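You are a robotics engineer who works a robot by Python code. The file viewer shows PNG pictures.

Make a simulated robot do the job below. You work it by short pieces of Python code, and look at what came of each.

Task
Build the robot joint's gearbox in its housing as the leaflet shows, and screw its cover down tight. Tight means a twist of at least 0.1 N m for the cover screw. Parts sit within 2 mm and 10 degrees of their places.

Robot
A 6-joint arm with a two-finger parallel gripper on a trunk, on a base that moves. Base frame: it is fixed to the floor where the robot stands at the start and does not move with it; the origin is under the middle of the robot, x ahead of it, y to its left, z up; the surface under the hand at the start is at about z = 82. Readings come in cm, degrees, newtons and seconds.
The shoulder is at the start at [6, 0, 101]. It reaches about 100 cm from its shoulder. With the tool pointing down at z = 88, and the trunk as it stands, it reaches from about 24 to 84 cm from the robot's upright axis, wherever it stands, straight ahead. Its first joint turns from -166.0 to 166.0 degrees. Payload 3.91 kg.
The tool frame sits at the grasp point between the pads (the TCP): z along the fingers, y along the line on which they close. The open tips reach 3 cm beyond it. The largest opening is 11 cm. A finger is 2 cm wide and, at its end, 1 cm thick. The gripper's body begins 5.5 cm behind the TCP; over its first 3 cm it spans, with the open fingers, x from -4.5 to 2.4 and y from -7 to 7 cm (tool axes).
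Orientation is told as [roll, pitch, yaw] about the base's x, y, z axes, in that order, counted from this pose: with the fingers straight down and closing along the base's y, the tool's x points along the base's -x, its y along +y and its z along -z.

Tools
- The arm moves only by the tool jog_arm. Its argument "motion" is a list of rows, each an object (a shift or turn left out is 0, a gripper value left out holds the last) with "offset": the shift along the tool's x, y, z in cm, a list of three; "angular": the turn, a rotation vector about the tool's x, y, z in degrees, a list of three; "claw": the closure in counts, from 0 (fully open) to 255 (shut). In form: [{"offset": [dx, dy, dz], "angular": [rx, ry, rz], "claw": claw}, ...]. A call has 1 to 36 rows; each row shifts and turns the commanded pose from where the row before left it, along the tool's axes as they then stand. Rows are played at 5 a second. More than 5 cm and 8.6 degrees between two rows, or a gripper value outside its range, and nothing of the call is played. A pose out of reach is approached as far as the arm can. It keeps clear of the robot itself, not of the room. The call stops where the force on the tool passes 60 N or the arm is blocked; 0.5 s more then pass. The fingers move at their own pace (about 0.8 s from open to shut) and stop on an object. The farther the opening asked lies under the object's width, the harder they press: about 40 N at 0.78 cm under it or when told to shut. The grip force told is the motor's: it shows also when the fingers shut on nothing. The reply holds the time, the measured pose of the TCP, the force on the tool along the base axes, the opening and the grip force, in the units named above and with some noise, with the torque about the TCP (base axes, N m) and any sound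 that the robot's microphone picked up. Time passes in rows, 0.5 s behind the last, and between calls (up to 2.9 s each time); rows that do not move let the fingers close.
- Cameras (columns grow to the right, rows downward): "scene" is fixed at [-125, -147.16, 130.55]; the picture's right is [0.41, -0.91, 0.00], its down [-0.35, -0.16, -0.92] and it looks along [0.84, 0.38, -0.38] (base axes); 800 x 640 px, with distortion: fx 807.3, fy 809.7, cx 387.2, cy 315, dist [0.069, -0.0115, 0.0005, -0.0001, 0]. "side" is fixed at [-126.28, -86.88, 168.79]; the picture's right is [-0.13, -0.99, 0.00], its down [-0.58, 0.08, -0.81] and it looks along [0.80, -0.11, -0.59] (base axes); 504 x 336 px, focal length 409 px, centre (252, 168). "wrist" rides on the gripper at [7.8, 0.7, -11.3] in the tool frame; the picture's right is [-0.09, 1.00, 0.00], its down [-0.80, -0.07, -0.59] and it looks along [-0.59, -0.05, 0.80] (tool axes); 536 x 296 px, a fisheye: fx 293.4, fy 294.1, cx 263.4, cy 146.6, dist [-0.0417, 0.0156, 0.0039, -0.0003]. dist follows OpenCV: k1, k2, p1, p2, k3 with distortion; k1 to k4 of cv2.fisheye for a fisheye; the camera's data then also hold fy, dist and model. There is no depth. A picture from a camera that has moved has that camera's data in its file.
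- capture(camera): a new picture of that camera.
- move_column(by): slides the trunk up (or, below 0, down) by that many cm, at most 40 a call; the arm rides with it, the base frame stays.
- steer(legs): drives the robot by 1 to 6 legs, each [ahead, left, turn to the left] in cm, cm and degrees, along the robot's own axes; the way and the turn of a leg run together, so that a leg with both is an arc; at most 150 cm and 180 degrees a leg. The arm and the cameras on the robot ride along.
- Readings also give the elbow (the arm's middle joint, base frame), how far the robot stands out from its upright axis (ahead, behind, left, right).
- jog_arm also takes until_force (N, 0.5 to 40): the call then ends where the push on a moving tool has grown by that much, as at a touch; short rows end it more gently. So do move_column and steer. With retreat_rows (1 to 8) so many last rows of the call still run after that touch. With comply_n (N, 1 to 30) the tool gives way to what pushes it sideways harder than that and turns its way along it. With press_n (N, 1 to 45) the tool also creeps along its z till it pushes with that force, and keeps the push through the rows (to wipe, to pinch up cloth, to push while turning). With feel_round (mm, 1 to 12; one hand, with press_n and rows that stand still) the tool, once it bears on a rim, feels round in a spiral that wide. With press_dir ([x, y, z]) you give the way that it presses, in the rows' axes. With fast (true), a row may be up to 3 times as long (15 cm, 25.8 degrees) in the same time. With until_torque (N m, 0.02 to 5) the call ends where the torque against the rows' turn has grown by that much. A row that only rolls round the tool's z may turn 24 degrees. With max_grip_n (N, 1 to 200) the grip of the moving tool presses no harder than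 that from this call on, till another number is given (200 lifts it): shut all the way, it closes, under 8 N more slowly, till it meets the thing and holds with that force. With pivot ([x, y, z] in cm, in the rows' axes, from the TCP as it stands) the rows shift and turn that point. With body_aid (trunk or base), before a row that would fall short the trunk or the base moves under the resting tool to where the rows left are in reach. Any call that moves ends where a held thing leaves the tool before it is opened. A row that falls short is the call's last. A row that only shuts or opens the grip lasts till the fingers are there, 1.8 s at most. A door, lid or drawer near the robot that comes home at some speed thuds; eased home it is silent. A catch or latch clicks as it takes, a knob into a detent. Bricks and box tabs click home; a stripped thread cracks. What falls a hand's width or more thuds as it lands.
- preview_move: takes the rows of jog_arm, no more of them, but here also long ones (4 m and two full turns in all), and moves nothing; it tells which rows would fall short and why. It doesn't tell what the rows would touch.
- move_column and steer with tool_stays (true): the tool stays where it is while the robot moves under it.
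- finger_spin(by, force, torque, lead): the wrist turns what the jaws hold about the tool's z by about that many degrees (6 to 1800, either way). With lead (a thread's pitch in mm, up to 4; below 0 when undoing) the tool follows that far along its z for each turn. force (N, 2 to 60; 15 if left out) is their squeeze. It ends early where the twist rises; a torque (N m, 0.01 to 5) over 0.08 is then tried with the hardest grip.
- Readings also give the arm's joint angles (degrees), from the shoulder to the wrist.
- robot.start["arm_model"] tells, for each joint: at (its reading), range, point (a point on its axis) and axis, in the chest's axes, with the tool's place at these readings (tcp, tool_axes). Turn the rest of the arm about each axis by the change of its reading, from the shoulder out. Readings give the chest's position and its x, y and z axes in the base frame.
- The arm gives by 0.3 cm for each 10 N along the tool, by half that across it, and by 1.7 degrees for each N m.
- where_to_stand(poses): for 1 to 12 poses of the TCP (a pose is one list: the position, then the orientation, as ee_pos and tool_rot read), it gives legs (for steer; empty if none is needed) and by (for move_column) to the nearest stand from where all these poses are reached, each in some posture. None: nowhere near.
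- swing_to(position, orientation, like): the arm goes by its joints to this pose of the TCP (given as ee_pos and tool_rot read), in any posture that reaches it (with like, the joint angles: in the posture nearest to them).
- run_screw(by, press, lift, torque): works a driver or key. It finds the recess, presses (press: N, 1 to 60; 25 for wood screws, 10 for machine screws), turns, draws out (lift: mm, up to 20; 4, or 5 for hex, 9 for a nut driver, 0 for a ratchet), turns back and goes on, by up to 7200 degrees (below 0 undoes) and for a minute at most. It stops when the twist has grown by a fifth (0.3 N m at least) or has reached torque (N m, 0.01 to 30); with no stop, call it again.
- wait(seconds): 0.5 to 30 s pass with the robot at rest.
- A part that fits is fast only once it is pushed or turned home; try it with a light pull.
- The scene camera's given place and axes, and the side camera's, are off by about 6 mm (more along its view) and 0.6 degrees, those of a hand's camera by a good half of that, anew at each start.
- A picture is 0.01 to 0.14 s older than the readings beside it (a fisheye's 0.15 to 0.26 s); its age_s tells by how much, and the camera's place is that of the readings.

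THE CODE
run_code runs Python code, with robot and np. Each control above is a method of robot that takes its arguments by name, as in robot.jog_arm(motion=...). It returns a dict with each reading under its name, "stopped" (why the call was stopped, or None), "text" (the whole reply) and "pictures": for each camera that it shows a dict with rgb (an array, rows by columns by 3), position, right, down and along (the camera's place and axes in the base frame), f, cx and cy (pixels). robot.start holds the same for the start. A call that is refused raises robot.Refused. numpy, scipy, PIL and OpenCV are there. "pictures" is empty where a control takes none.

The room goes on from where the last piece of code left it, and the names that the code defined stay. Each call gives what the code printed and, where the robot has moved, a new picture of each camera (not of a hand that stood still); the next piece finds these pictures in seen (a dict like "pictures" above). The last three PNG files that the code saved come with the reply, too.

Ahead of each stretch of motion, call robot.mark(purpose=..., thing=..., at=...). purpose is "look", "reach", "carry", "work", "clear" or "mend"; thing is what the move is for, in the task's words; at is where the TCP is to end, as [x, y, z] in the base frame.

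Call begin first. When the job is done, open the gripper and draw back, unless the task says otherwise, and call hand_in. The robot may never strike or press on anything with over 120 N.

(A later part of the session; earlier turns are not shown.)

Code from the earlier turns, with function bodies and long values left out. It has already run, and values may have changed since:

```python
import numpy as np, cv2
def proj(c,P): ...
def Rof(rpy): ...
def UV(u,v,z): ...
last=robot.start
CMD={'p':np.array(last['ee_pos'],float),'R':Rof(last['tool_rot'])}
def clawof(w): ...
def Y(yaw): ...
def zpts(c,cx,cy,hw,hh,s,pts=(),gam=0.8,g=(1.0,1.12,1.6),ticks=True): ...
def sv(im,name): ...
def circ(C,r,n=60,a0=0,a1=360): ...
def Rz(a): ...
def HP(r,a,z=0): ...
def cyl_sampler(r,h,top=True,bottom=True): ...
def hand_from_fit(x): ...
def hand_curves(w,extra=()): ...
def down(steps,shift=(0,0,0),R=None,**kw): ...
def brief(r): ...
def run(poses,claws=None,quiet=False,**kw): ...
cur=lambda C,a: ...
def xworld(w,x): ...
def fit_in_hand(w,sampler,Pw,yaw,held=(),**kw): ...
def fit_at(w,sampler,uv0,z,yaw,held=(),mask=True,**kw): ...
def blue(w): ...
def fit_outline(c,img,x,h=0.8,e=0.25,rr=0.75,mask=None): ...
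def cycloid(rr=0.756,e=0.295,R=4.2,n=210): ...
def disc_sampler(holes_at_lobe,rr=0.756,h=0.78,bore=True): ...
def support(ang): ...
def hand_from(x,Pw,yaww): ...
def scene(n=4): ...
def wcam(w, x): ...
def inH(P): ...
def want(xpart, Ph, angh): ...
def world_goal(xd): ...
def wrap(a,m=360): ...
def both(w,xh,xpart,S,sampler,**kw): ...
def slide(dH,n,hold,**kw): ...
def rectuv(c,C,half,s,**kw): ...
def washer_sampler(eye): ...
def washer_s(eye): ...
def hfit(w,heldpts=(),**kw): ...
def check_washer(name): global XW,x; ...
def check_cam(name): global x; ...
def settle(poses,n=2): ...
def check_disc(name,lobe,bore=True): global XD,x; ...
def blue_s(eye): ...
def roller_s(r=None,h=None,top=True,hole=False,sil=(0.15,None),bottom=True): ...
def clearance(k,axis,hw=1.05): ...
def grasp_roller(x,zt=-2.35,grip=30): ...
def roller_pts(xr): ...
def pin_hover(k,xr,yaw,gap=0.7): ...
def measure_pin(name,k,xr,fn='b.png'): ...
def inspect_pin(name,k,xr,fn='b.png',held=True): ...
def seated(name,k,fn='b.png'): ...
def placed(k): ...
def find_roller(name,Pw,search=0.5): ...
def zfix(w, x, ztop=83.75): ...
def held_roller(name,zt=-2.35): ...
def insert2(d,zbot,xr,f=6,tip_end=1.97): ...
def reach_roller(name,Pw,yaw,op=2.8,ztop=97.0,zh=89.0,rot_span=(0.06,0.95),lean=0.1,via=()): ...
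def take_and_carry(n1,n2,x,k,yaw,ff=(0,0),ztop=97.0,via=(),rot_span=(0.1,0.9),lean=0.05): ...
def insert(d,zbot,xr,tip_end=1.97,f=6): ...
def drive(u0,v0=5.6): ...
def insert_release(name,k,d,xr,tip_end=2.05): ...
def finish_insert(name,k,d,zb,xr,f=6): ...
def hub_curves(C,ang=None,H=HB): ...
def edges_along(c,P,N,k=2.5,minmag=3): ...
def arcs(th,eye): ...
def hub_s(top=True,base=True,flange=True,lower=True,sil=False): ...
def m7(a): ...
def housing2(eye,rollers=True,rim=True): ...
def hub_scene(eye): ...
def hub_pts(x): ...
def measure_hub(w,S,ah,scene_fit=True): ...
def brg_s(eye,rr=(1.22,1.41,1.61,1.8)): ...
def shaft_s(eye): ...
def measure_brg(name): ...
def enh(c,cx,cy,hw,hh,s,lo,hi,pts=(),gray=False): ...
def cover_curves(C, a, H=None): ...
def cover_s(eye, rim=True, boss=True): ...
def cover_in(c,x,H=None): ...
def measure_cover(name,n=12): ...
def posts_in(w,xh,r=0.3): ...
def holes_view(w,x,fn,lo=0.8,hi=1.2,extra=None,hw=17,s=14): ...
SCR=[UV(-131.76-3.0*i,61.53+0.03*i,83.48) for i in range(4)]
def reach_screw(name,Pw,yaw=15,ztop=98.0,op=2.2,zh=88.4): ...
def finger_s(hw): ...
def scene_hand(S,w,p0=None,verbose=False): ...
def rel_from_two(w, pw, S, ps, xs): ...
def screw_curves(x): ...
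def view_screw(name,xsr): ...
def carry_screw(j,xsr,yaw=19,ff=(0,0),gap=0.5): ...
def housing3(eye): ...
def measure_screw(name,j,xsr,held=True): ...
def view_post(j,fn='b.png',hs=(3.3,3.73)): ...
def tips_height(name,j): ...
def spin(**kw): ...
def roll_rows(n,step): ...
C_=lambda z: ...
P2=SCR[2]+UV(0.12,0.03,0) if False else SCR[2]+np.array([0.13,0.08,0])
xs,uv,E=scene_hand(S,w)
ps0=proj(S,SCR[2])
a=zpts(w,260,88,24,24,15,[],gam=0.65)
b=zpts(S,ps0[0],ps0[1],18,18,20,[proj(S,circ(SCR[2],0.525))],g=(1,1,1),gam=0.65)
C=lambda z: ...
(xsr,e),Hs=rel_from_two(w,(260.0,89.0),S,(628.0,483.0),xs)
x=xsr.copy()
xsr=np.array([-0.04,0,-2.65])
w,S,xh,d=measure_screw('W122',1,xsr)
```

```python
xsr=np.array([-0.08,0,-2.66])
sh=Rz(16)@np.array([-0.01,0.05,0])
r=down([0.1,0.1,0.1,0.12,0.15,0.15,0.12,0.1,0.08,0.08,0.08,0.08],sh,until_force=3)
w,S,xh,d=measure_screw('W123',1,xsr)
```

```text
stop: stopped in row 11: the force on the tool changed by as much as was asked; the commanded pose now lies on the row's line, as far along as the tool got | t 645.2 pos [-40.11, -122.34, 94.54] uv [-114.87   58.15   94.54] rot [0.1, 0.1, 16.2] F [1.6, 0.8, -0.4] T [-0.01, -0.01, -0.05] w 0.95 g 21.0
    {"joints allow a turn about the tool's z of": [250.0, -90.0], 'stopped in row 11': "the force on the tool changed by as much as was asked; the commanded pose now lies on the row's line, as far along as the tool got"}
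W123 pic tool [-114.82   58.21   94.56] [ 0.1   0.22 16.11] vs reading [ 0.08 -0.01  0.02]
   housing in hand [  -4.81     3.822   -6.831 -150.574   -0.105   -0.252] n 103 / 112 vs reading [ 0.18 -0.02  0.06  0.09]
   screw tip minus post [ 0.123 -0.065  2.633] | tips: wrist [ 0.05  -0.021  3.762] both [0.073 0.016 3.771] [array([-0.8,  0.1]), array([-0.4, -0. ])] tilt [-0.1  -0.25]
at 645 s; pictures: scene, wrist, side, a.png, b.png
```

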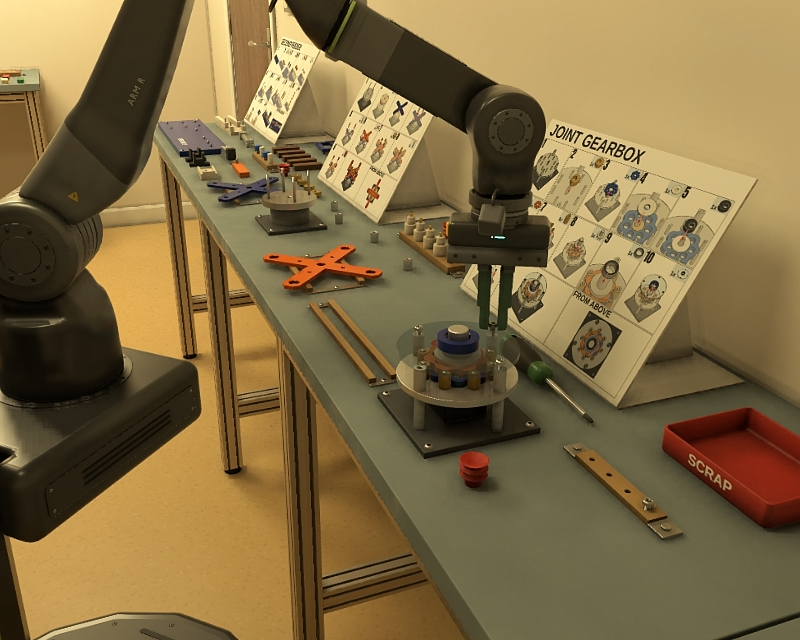

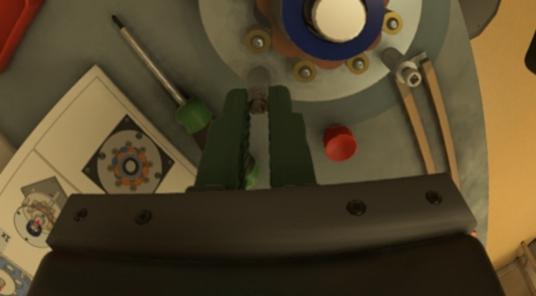

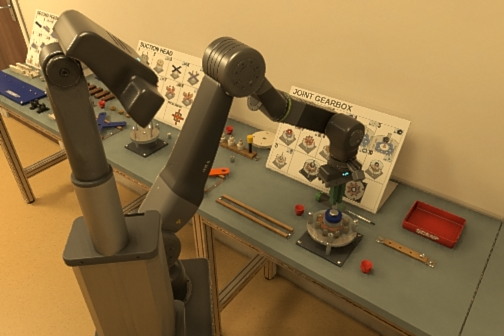

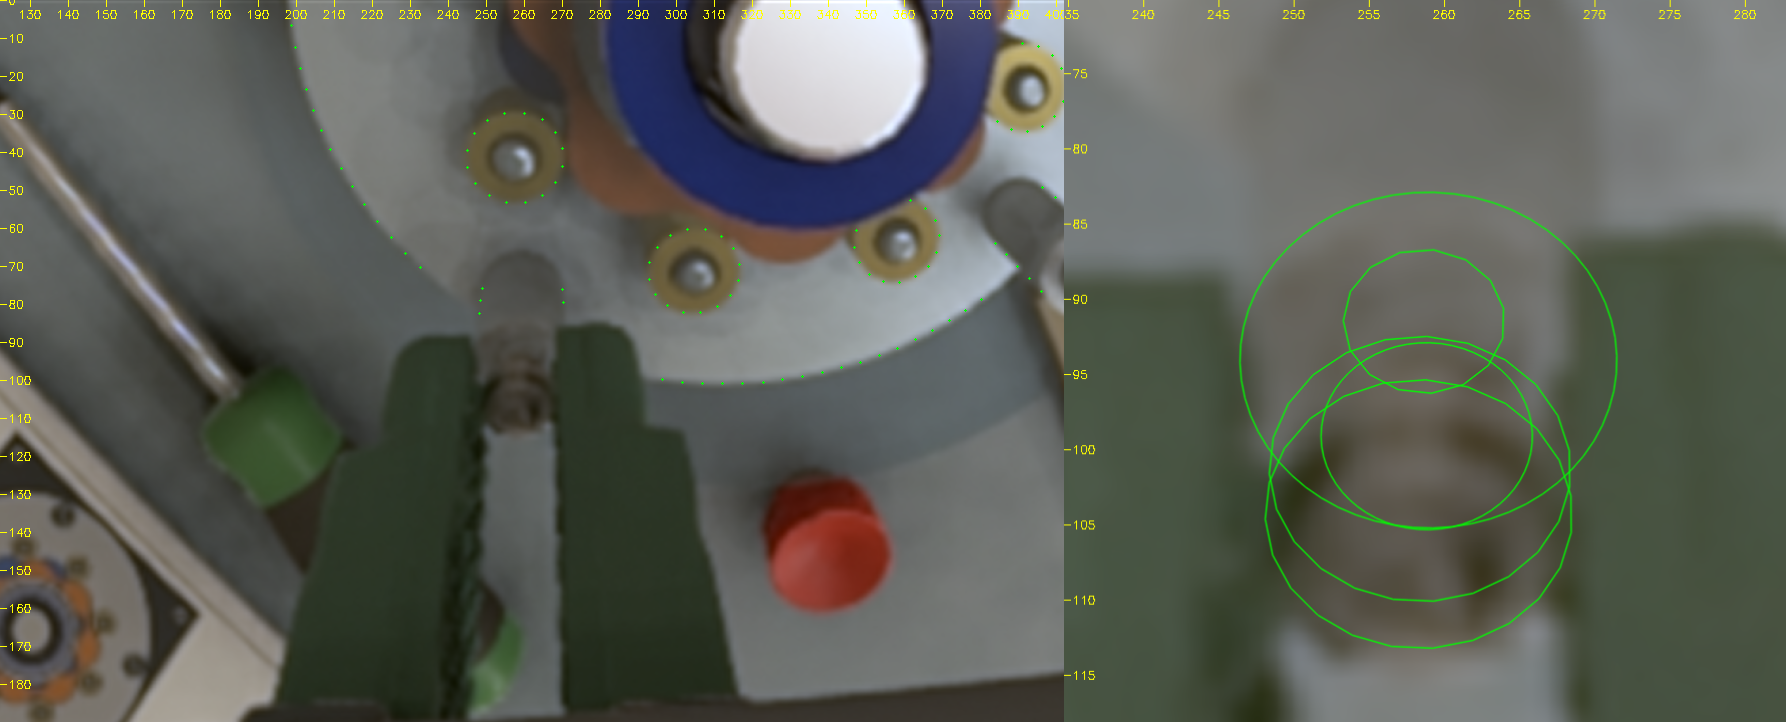

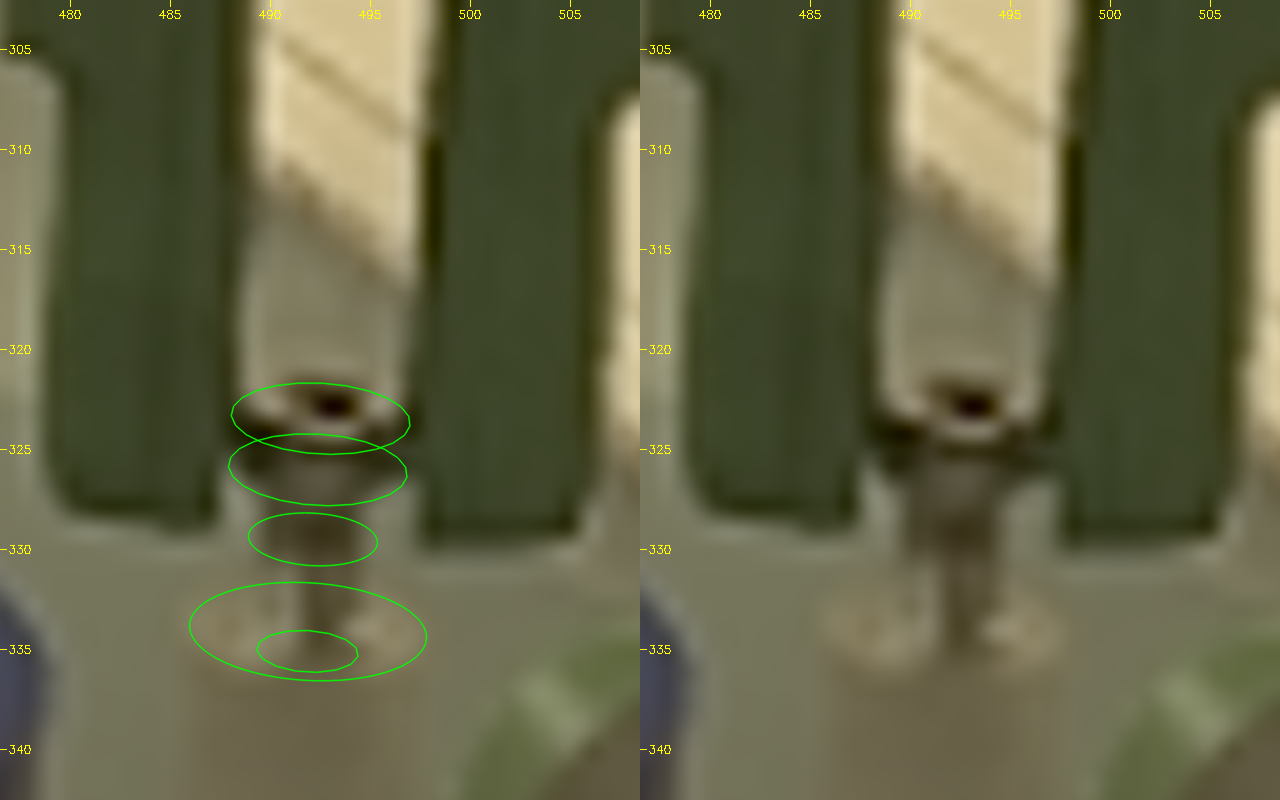

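```python
robot.mark(purpose='work',thing='cover screw',at=[float(CMD['p'][0]),float(CMD['p'][1]),94.15])
down([0.05],(0.05,0.03,0))
r=spin(by=450,force=15,lead=1.0)
w,S=tips_height('W124',1)
S=view_post(1,'a.png',hs=(3.3,3.67,4.1))
```

```text
stop: None | t 645.8 pos [-40.11, -122.34, 94.54] uv [-114.87   58.15   94.54] rot [0.1, 0.1, 16.2] F [0.3, 0.8, -1.3] T [0.01, -0.01, 0.0] w 0.95 g 21.0
    {"joints allow a turn about the tool's z of": [250.0, -90.0]}
   err vs cmd [-0.05 -0.03  0.05] rot [ 0.1  0.1 -0. ]
stop: None | t 671.5 pos [-40.01, -122.22, 94.42] uv [-114.71   58.13   94.42] rot [-0.4, 0.0, -74.4] F [0.7, 0.4, 0.4] T [-0.01, 0.02, 0.0] w 1.79 g 0.1
{'stopped': None, 'mean force': [0.42, 0.0, -0.34], 'fingers rolled': 450.0, 'strokes': 4}
W124 pic tool [-114.76   58.09   94.36] [ -0.55   0.06 -74.38] vs reading [-0.06  0.   -0.06]
   housing in hand [ -3.682  -4.84   -6.68  -60.255   0.655  -0.047] n 102 / 144 vs reading [-0.01  0.14  0.04 -0.08]
   tips: wrist [-0.038 -0.107  3.581] both [0.014 0.011 3.544] [array([0.5, 1.8]), array([-0.8,  0.3])] scene on axis 3.58 side px 0.87 reading 3.69
at 672 s; pictures: scene, wrist, side, b.png, a.png
```

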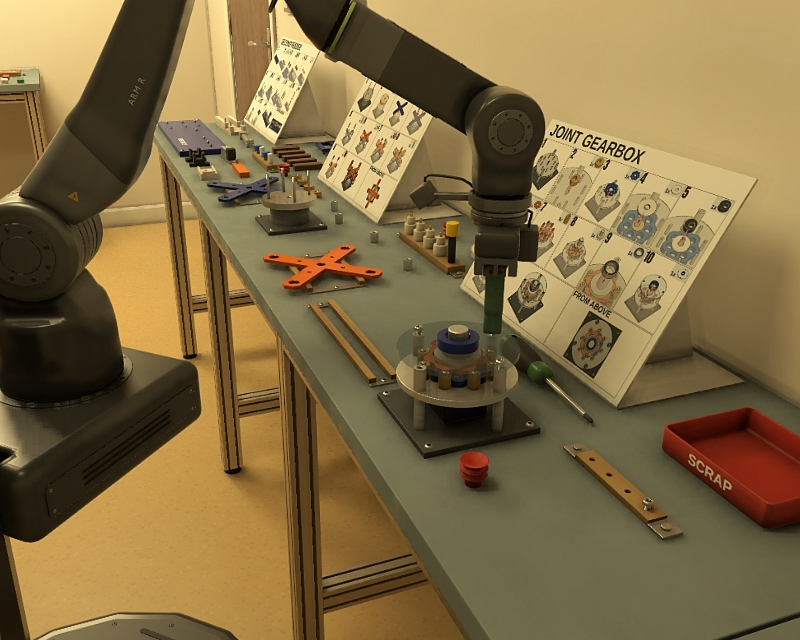

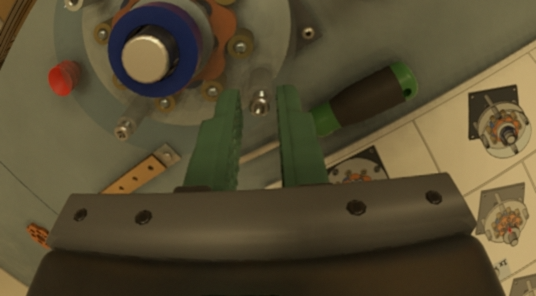

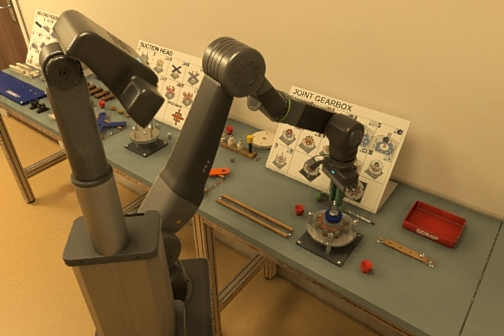

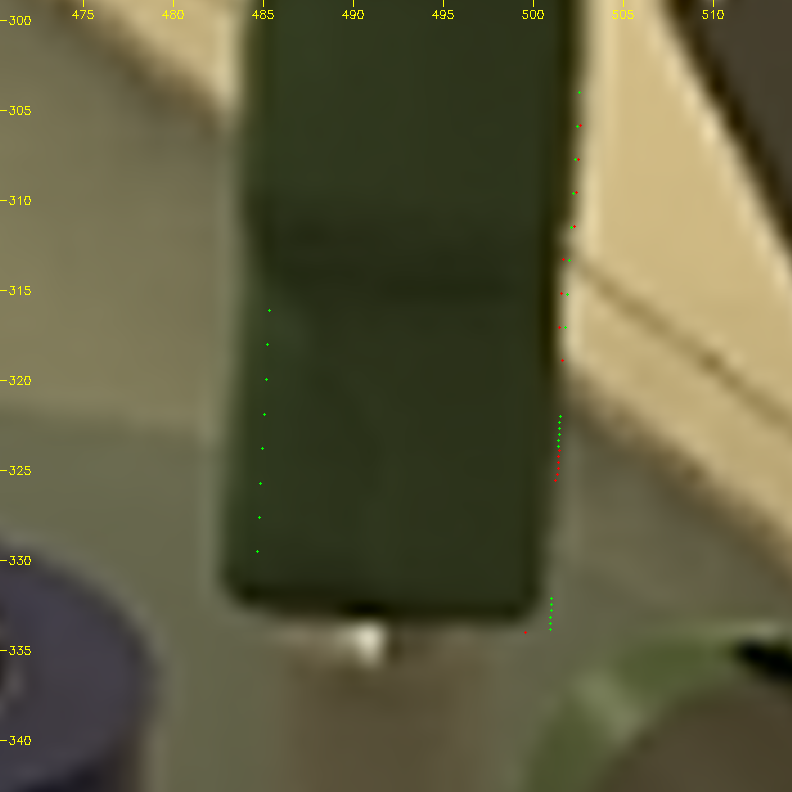

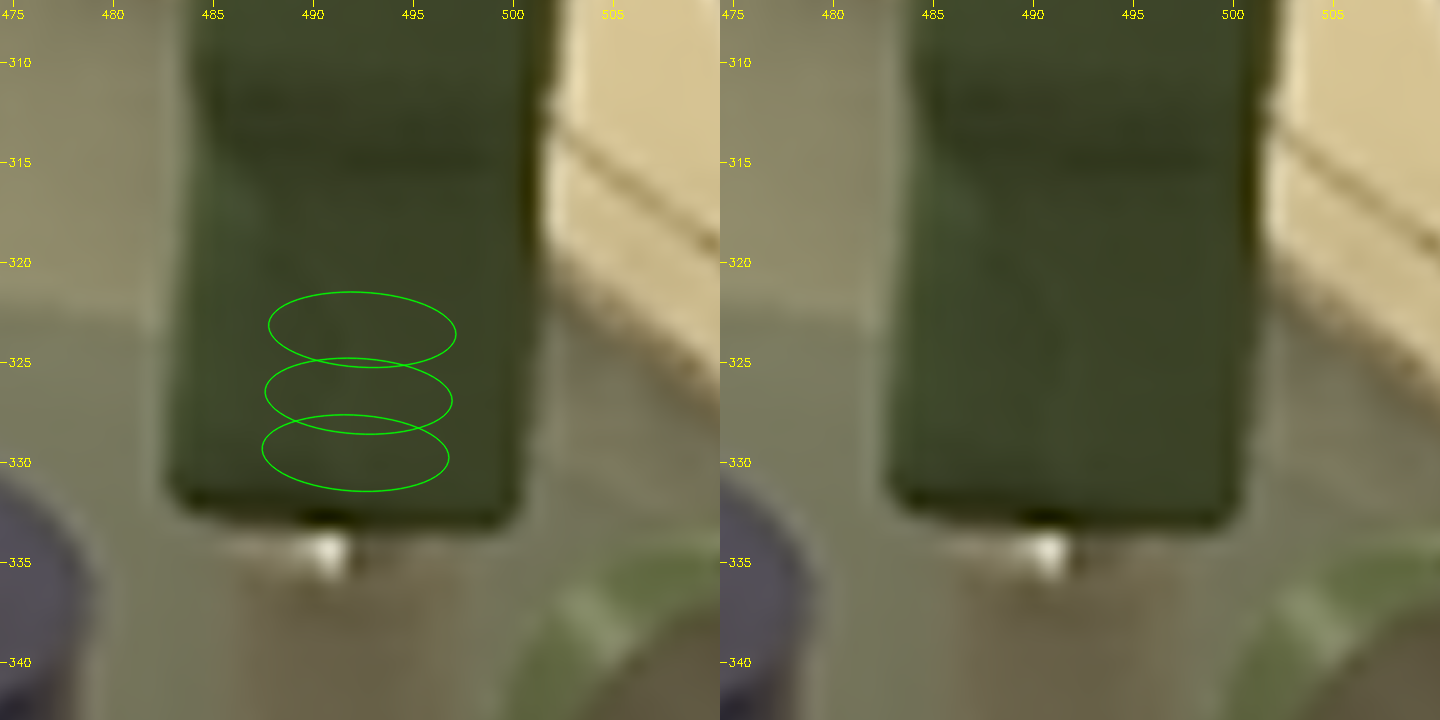

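```python
xh,uvh=hfit(w,[],sampler=housing3); cw=wcam(w,xh); C=lambda z:HP(6.2,112.5,z)
a=zpts(w,260,97,24,24,15,[proj(cw,circ(C(z),r_)) for z,r_ in ((4.0,0.525),(2.7,0.7),(0,0.7))],gam=0.65)
b=zpts(w,260,97,24,24,15,[],gam=0.65)
sv(np.hstack([a,b]),'a.png'); print(proj(cw,np.array([C(z) for z in (3.63,4.0,4.13)])))
```

```text
housing in hand [ -3.682  -4.84   -6.68  -60.255   0.655  -0.047] n 102 / 144 vs reading [-0.01  0.14  0.04 -0.08]
[[259.068 104.54 ]
 [258.909 107.981]
 [258.852 109.225]]
at 672 s; pictures: a.png
```

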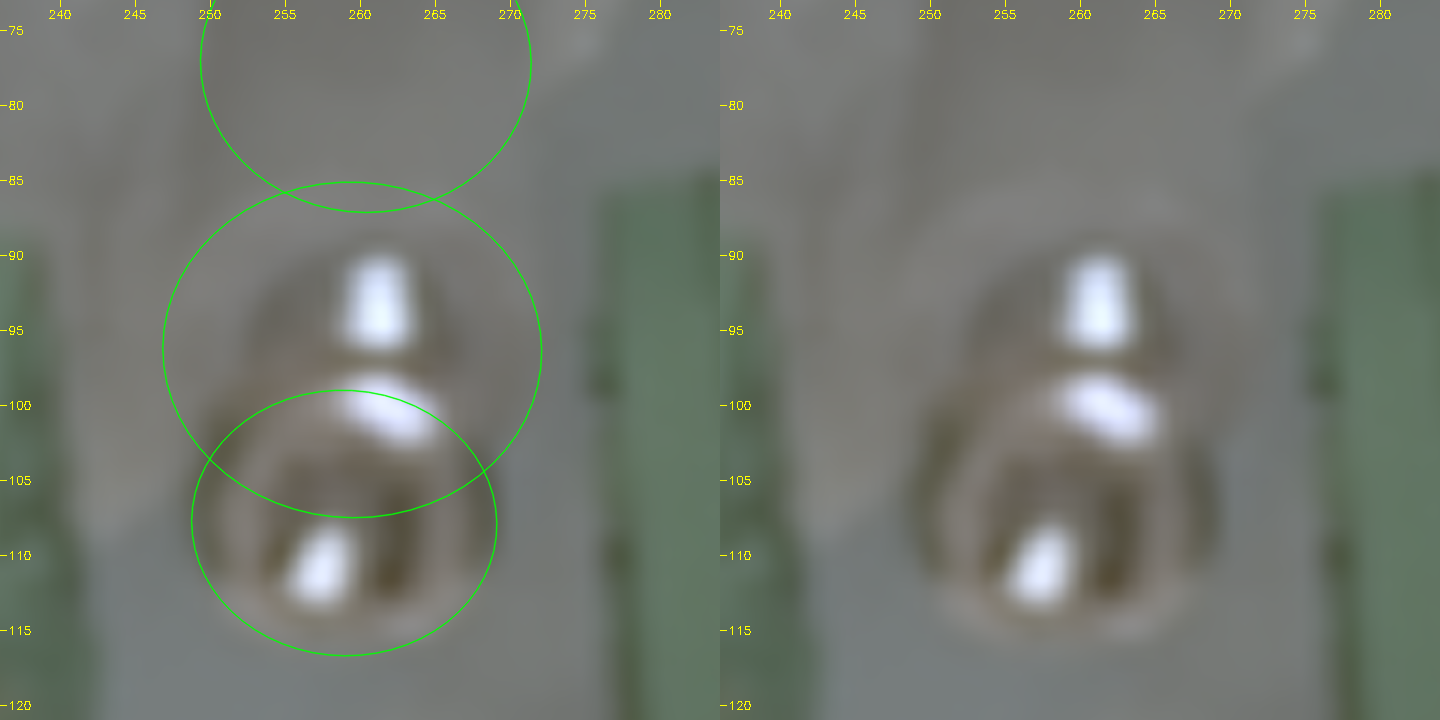

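```python
r=spin(by=1080,force=15,lead=1.1)
w,S=tips_height('W125',1)
xh,uvh=hfit(w,[],sampler=housing3); cw=wcam(w,xh)
a=zpts(w,260,97,24,24,15,[proj(cw,circ(C(z),r_)) for z,r_ in ((3.7,0.525),(2.7,0.7),(0,0.7))],gam=0.65)
b=zpts(w,260,97,24,24,15,[],gam=0.65)
sv(np.hstack([a,b]),'a.png')
```

```text
stop: None | t 736.7 pos [-40.06, -122.21, 94.31] uv [-114.74   58.09   94.31] rot [-0.7, 1.1, -75.4] F [-0.6, -0.1, 0.1] T [0.04, -0.01, 0.0] w 1.77 g 0.0
{'stopped': None, 'mean force': [0.22, 0.15, -0.36], 'fingers rolled': 1080.0, 'strokes': 8}
W125 pic tool [-114.8    58.06   94.23] [ -0.73   1.16 -75.49] vs reading [-0.06 -0.02 -0.08]
   housing in hand [ -3.488  -4.91   -6.577 -59.179   0.78   -1.091] n 107 / 150 vs reading [-0.05  0.07  0.1  -0.12]
   tips: wrist [-0.064 -0.136  3.402] both [0.213 0.059 2.23 ] [array([-1.3, -4.5]), array([ 2., -1.])] scene on axis 2.8 side px -0.96 reading 3.58
   housing in hand [ -3.488  -4.91   -6.577 -59.179   0.78   -1.091] n 107 / 150 vs reading [-0.05  0.07  0.1  -0.12]
at 737 s; pictures: scene, wrist, side, b.png, a.png
```

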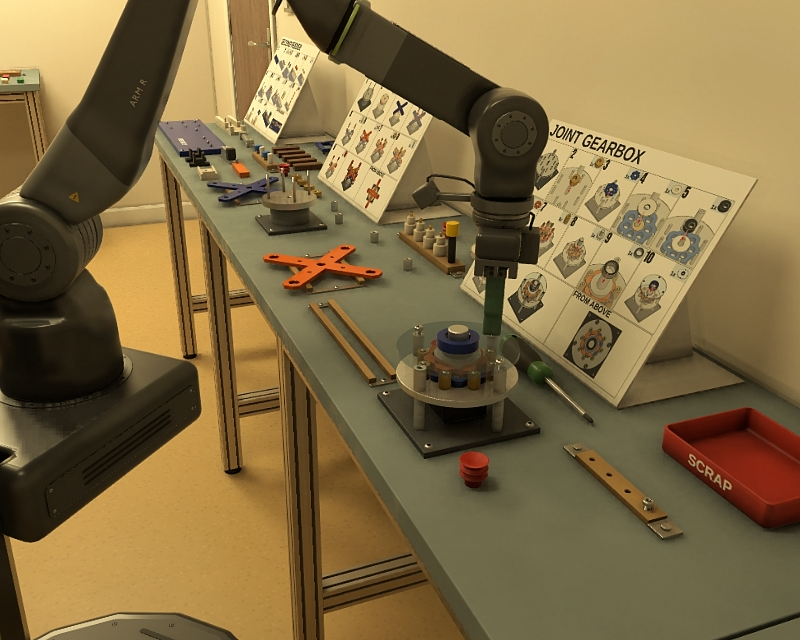

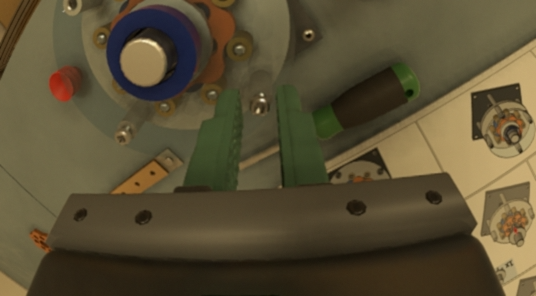

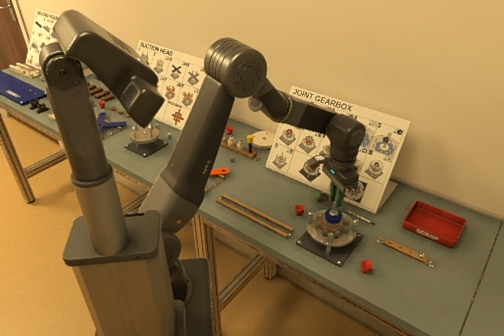

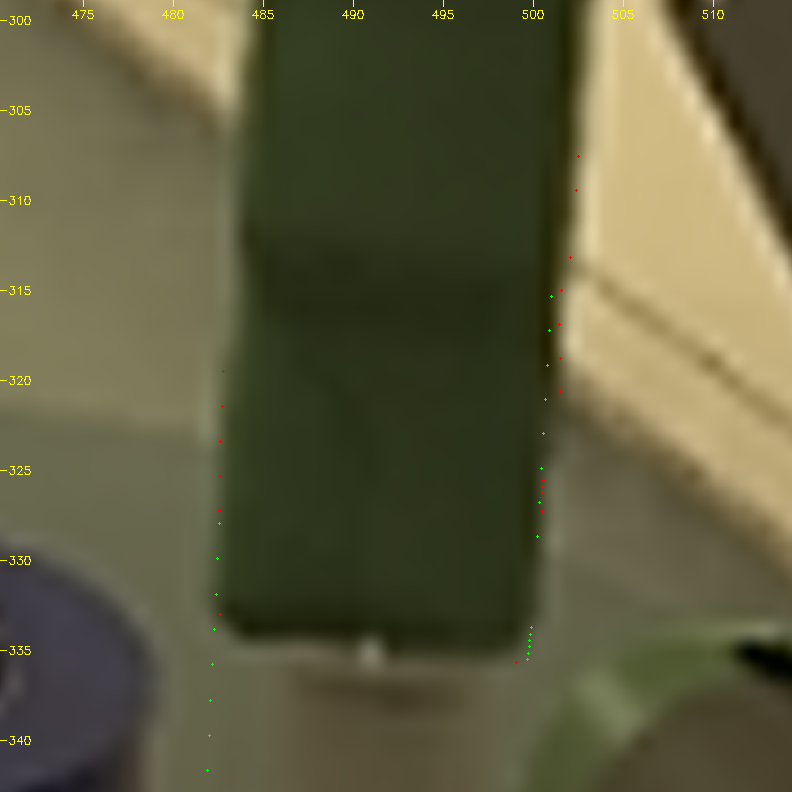

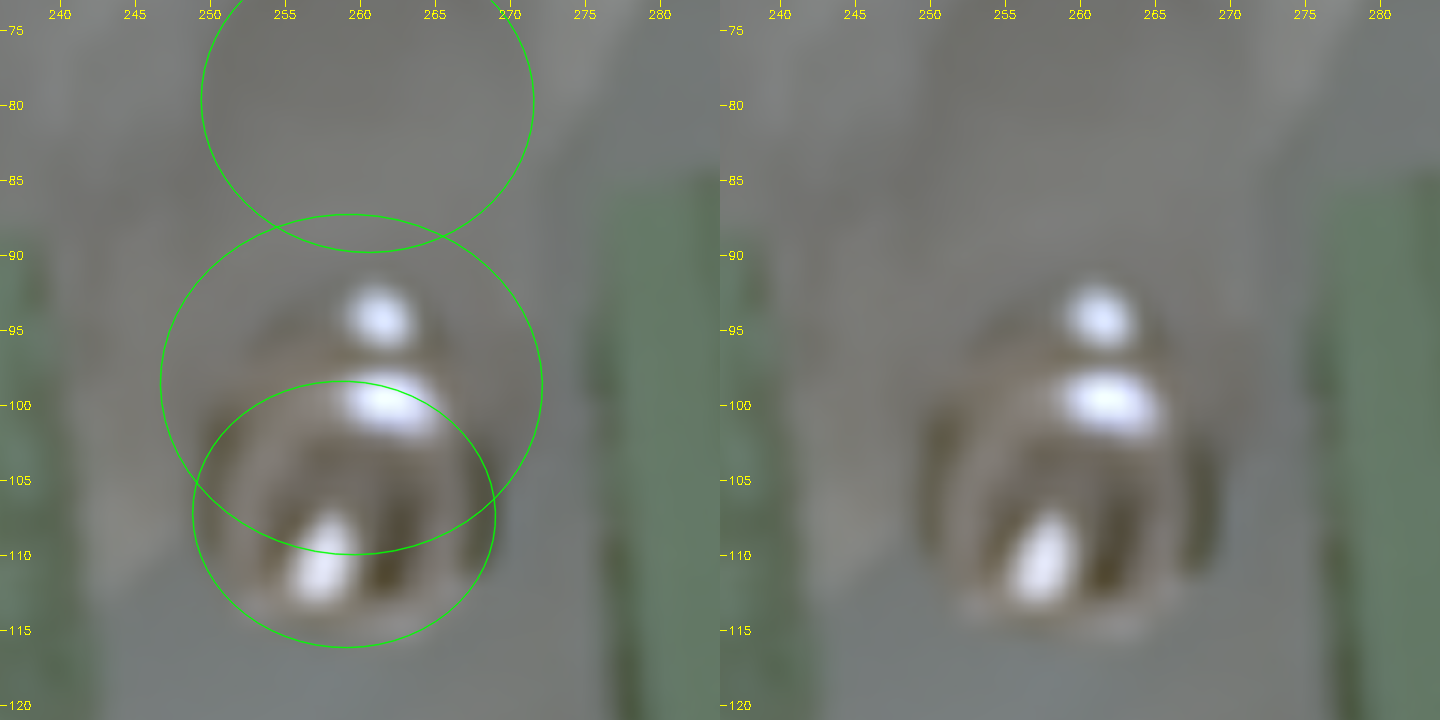

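```python
CMD['R']=Rof(last['tool_rot']); yw=last['tool_rot'][2]
p0=CMD['p'].copy()
r=run([(p0+[0,-0.11,-0.02],Y(yw)),(p0+[0,-0.11,-0.04],Y(yw))],until_force=2.5,max_grip_n=200)
w,S=tips_height('W126',1)
```

```text
stop: None | t 737.3 pos [-40.12, -122.28, 94.26] uv [-114.83   58.1    94.26] rot [0.1, 0.1, -75.4] F [-0.2, -0.4, -1.3] T [-0.04, 0.0, 0.01] w 1.77 g 0.1
    {"joints allow a turn about the tool's z of": [160.0, -180.0]}
   err vs cmd [-0.06  0.04 -0.01] rot [0.1 0.1 0. ]
W126 pic tool [-114.82   58.16   94.28] [  0.02   0.04 -75.49] vs reading [ 0.06 -0.04  0.02]
   housing in hand [ -3.709  -4.96   -6.447 -59.264   0.354  -0.157] n 106 / 150 vs reading [-0.04  0.14  0.15 -0.2 ]
   tips: wrist [-0.008  0.014  3.366] both [0.059 0.138 3.251] [array([0.4, 1.3]), array([-0.6,  0.2])] scene on axis 3.28 side px 1.82 reading 3.53
at 737 s; pictures: scene, wrist, side, b.png
```

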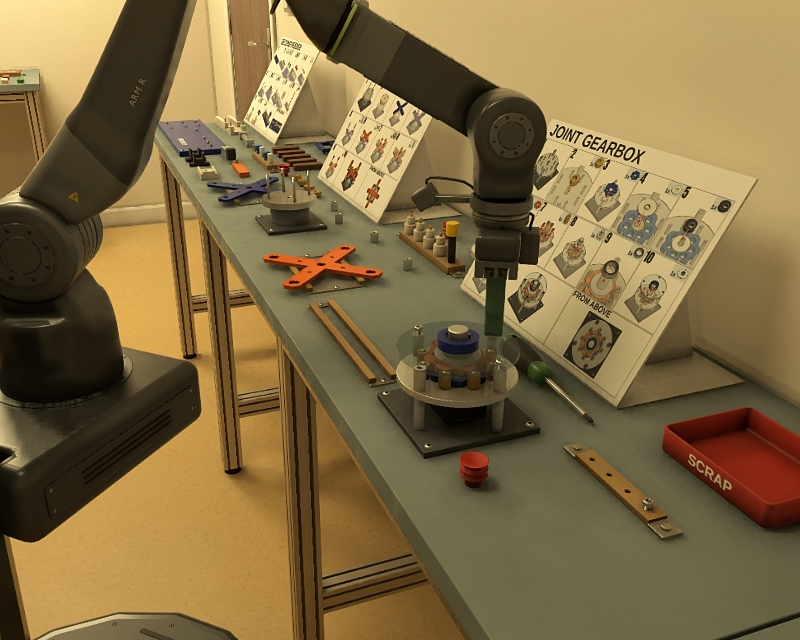

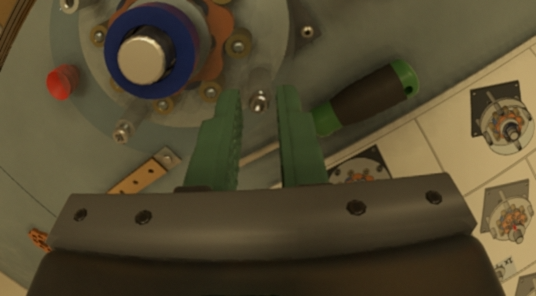

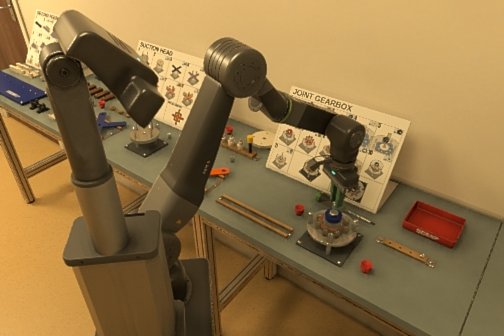

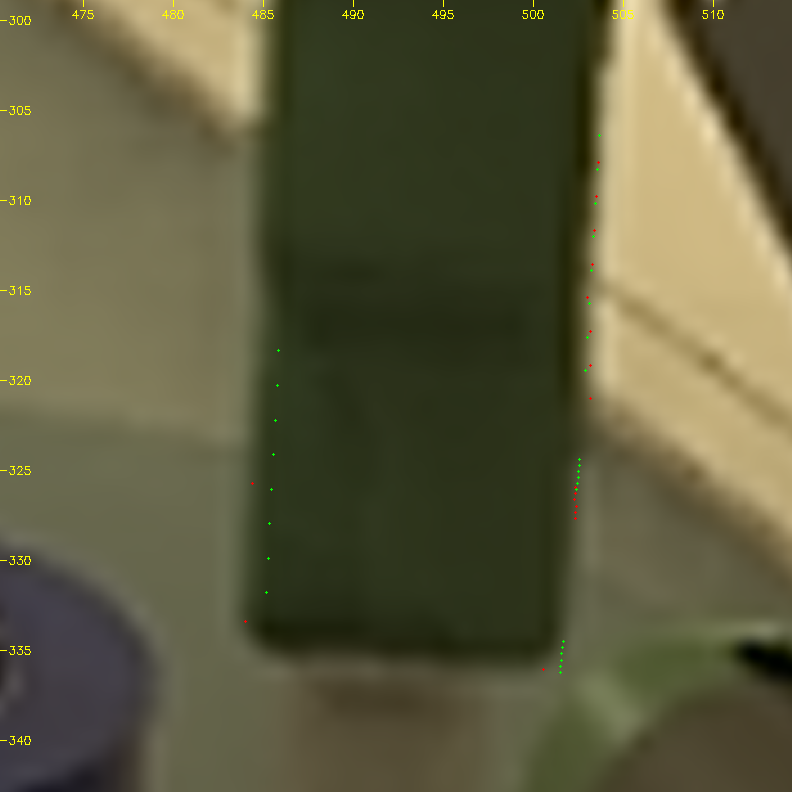

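```python
r=spin(by=900,force=15,lead=1.2,torque=0.15)
w,S=tips_height('W127',1)
S=view_post(1,'a.png',hs=(3.3,3.73))
```

```text
stop: None | t 818.4 pos [-40.09, -122.06, 94.28] uv [-114.66   57.96   94.28] rot [-0.8, 0.7, -120.9] F [0.0, -0.1, -0.1] T [0.0, -0.01, 0.02] w 3.67 g 0.1
{'stopped': None, 'mean force': [-0.01, 0.03, -0.32], 'fingers rolled': 765.0, 'strokes': 8}
W127 pic tool [-114.5    58.1    94.29] [  -0.69    0.64 -120.89] vs reading [0.21 0.01 0.01]
   housing in hand [  1.286  -6.069  -6.567 -13.735   0.782  -0.678] n 165 / 200 vs reading [-0.16  0.07  0.09 -0.07]
   tips: wrist [-0.289 -0.082  3.459] both [-0.275 -0.046  3.472] [array([0.6, 0.4]), array([-0.3,  0. ])] scene on axis 3.58 side px -1.14 reading 3.55
at 818 s; pictures: scene, wrist, side, b.png, a.png
```

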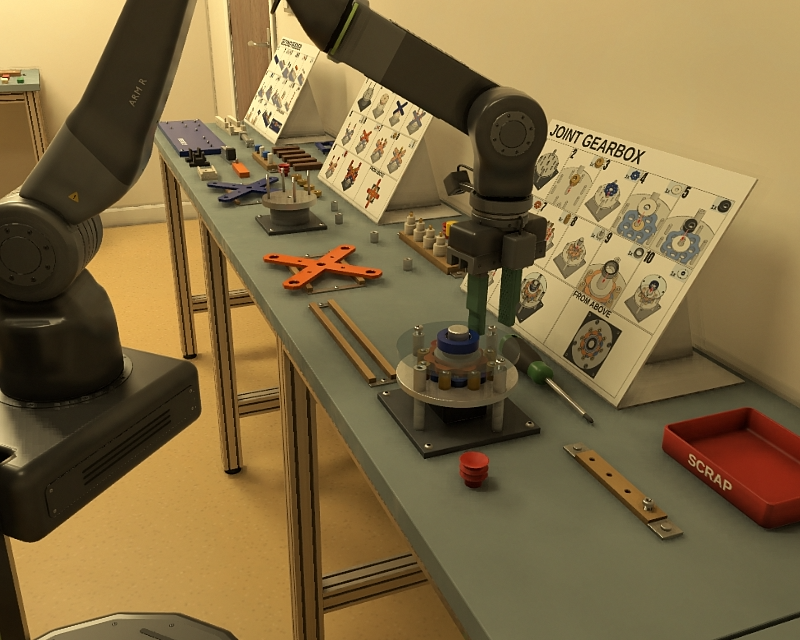

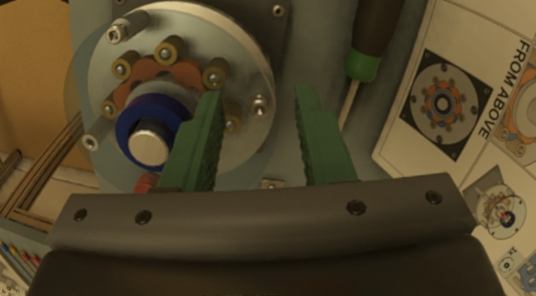

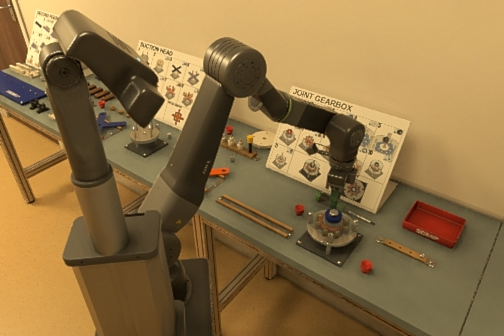

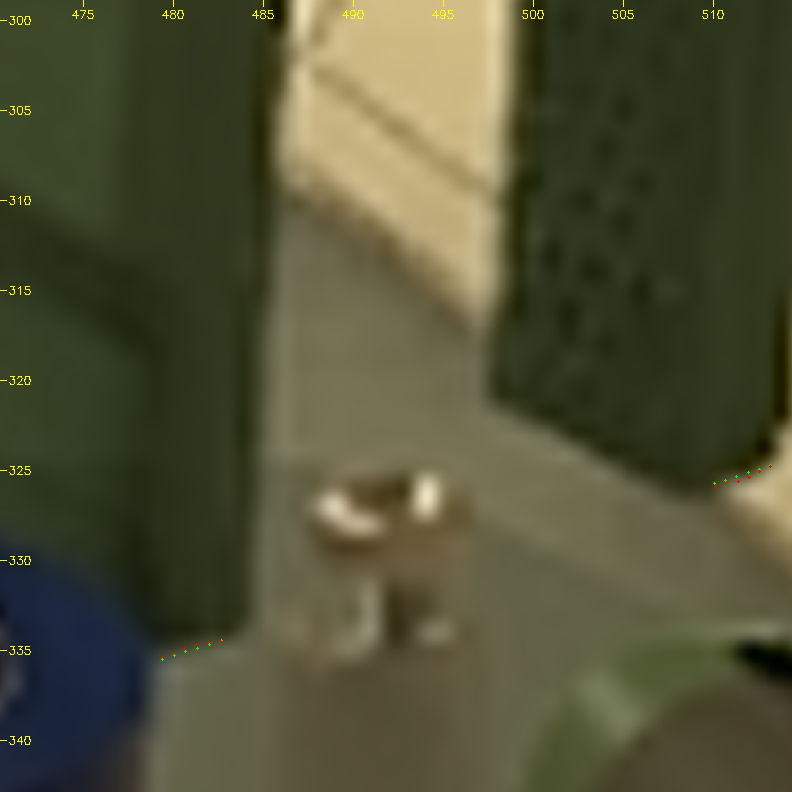

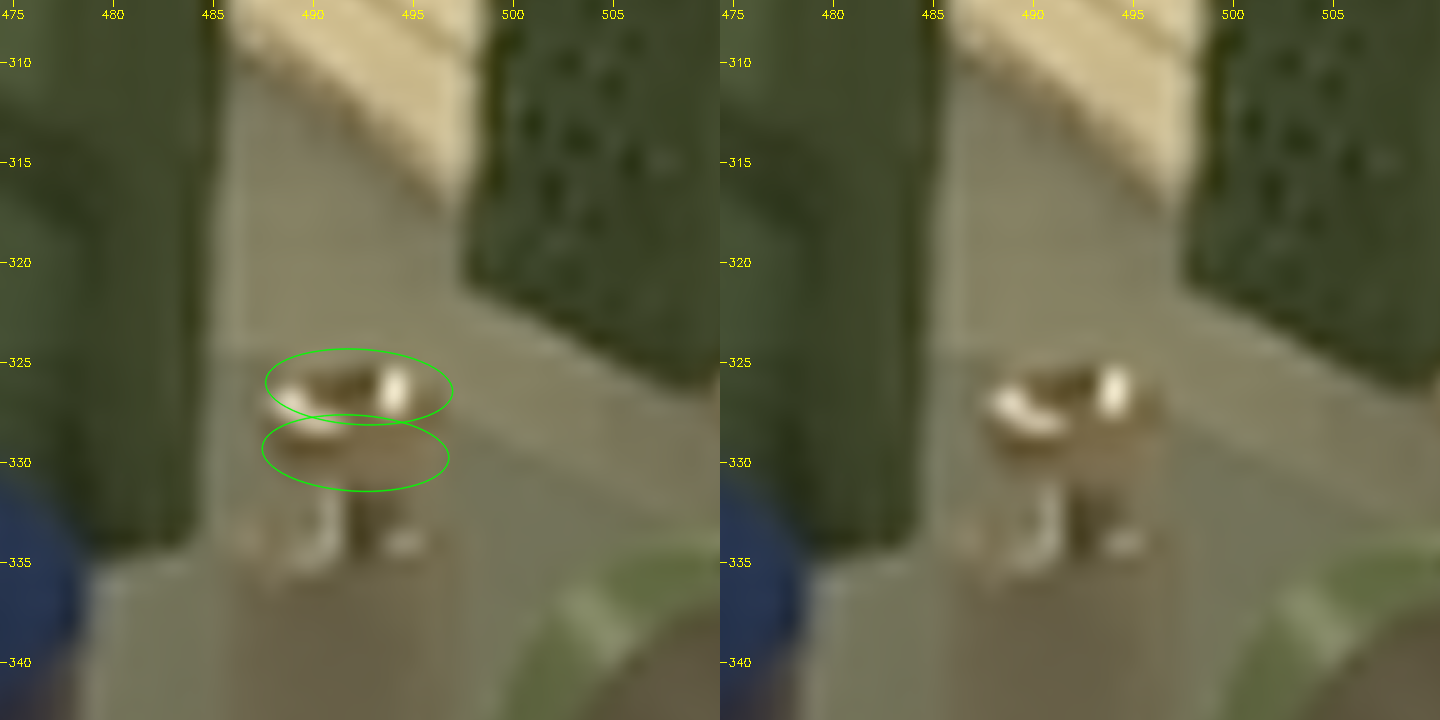

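```python
print(r['text'])
xh,uvh=hfit(w,[],sampler=housing3); cw=wcam(w,xh)
L=[circ(HP(0,0,3.3),7.4,90),circ(HP(0,0,4.5),2.4,60),circ(C(3.63),0.525)]
a=zpts(w,215,100,160,100,4.5,[proj(cw,q) for q in L],gam=0.7)
sv(a,'a.png')
sv(zpts(w,215,100,160,100,4.5,[],gam=0.7),'b.png')
```

```text
time_s: 818.4
ee_pos: [-40.09, -122.06, 94.28]
tool_rot: [-0.8, 0.7, -120.9]
ft_force: [0.0, -0.1, -0.1]
mean force: [-0.01, 0.03, -0.32]
torque: [0.0, -0.01, 0.02]
width: 3.67
gripper_force: 0.1
joint angles: [63.0, 40.9, 0.0, 78.3, 0.2, 61.7, 57.6]
elbow: [-47.05, -93.45, 136.9]
trunk travel left (down, up): [-42.5, 11.5]
robot x, y, heading: [-64.64, -71.67, -0.2]
stands out: [35.6, 28.0, 28.0, 55.6]
chest position: [-64.16, -71.9, 100.92]
chest axes: [[1.0, -0.0022, -0.0003], [0.0022, 1.0, 0.0018], [0.0003, -0.0018, 1.0]]
fingers rolled: 765.0
strokes: 8
   housing in hand [  1.286  -6.069  -6.567 -13.735   0.782  -0.678] n 165 / 200 vs reading [-0.16  0.07  0.09 -0.07]
at 818 s; pictures: a.png, b.png
```

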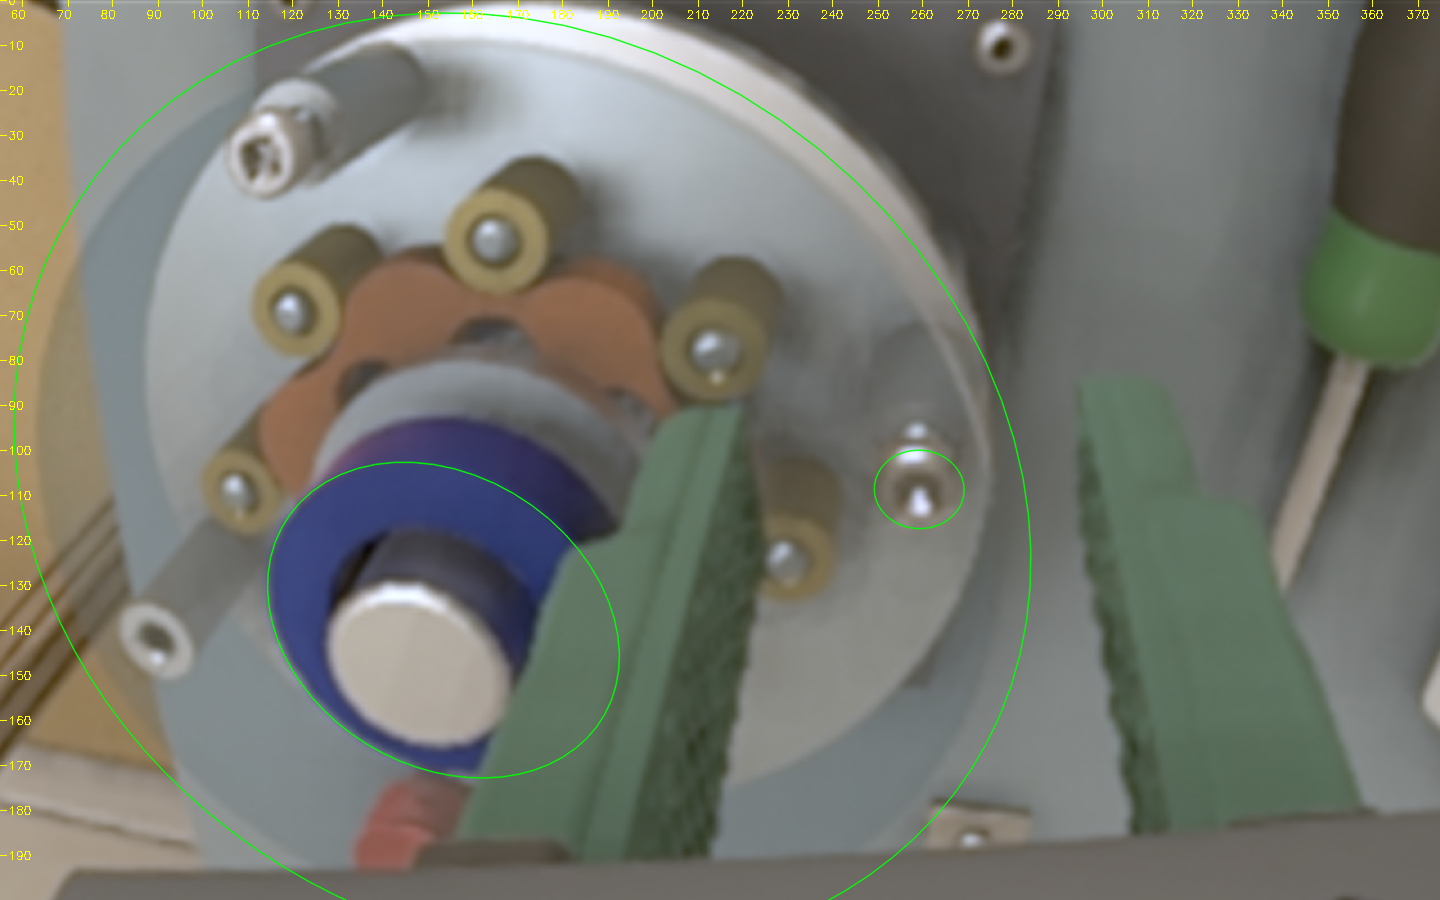

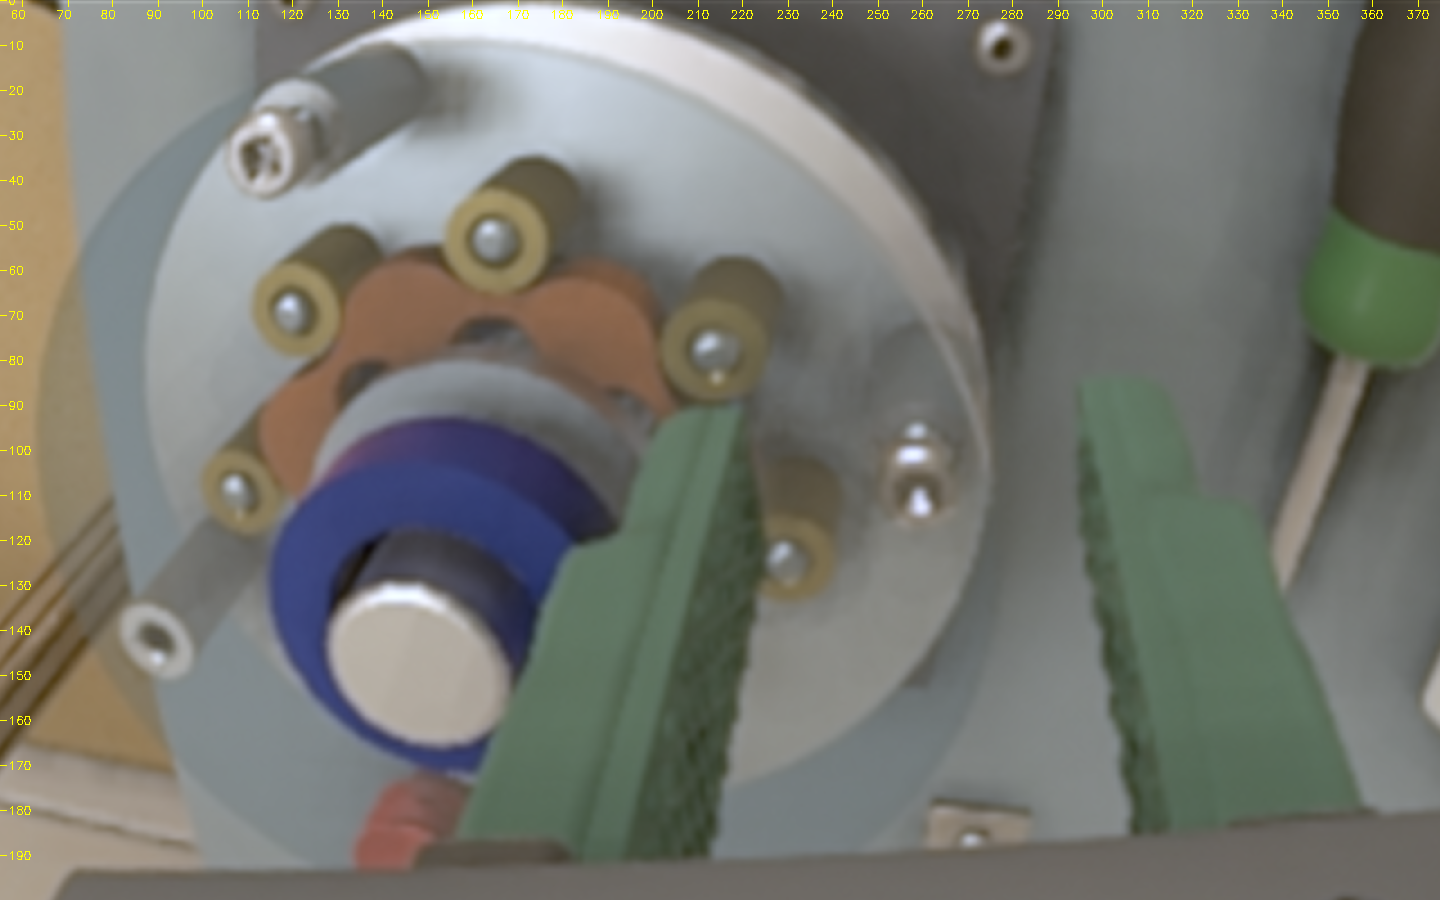

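```python
robot.mark(purpose='mend',thing='cover screw',at=[float(CMD['p'][0]-0.16),float(CMD['p'][1]-0.24),94.18])
CMD['R']=Rof(last['tool_rot']); yw=last['tool_rot'][2]
p0=CMD['p'].copy()
r=run([(p0+[-0.08,-0.12,0],Y(yw)),(p0+[-0.15,-0.22,-0.02],Y(yw)),(p0+[-0.15,-0.22,-0.05],Y(yw)),(p0+[-0.15,-0.22,-0.05],Y(yw))],[clawof(1.55)]*4)
w,S=tips_height('W128',1)
```

```text
stop: None | t 819.5 pos [-40.14, -122.29, 94.23] uv [-114.86   58.09   94.23] rot [0.0, 0.1, -120.8] F [0.3, 0.3, 0.0] T [0.0, 0.04, -0.01] w 1.59 g 0.0
    {"joints allow a turn about the tool's z of": [110.0, -230.0]}
   err vs cmd [ 0.1  -0.01  0.  ] rot [0.  0.1 0.1]
W128 pic tool [-114.83   58.13   94.3 ] [  -0.02    0.12 -120.85] vs reading [ 0.05 -0.01  0.07]
   housing in hand [  0.991  -6.147  -6.489 -13.7     0.074  -0.183] n 163 / 182 vs reading [-0.06  0.01  0.12  0.  ]
   tips: wrist [-0.037  0.016  3.444] both [-0.029  0.038  3.453] [array([0.4, 0.3]), array([-0.2,  0. ])] scene on axis 3.47 side px 0.38 reading 3.5
at 820 s; pictures: scene, wrist, side, b.png
```

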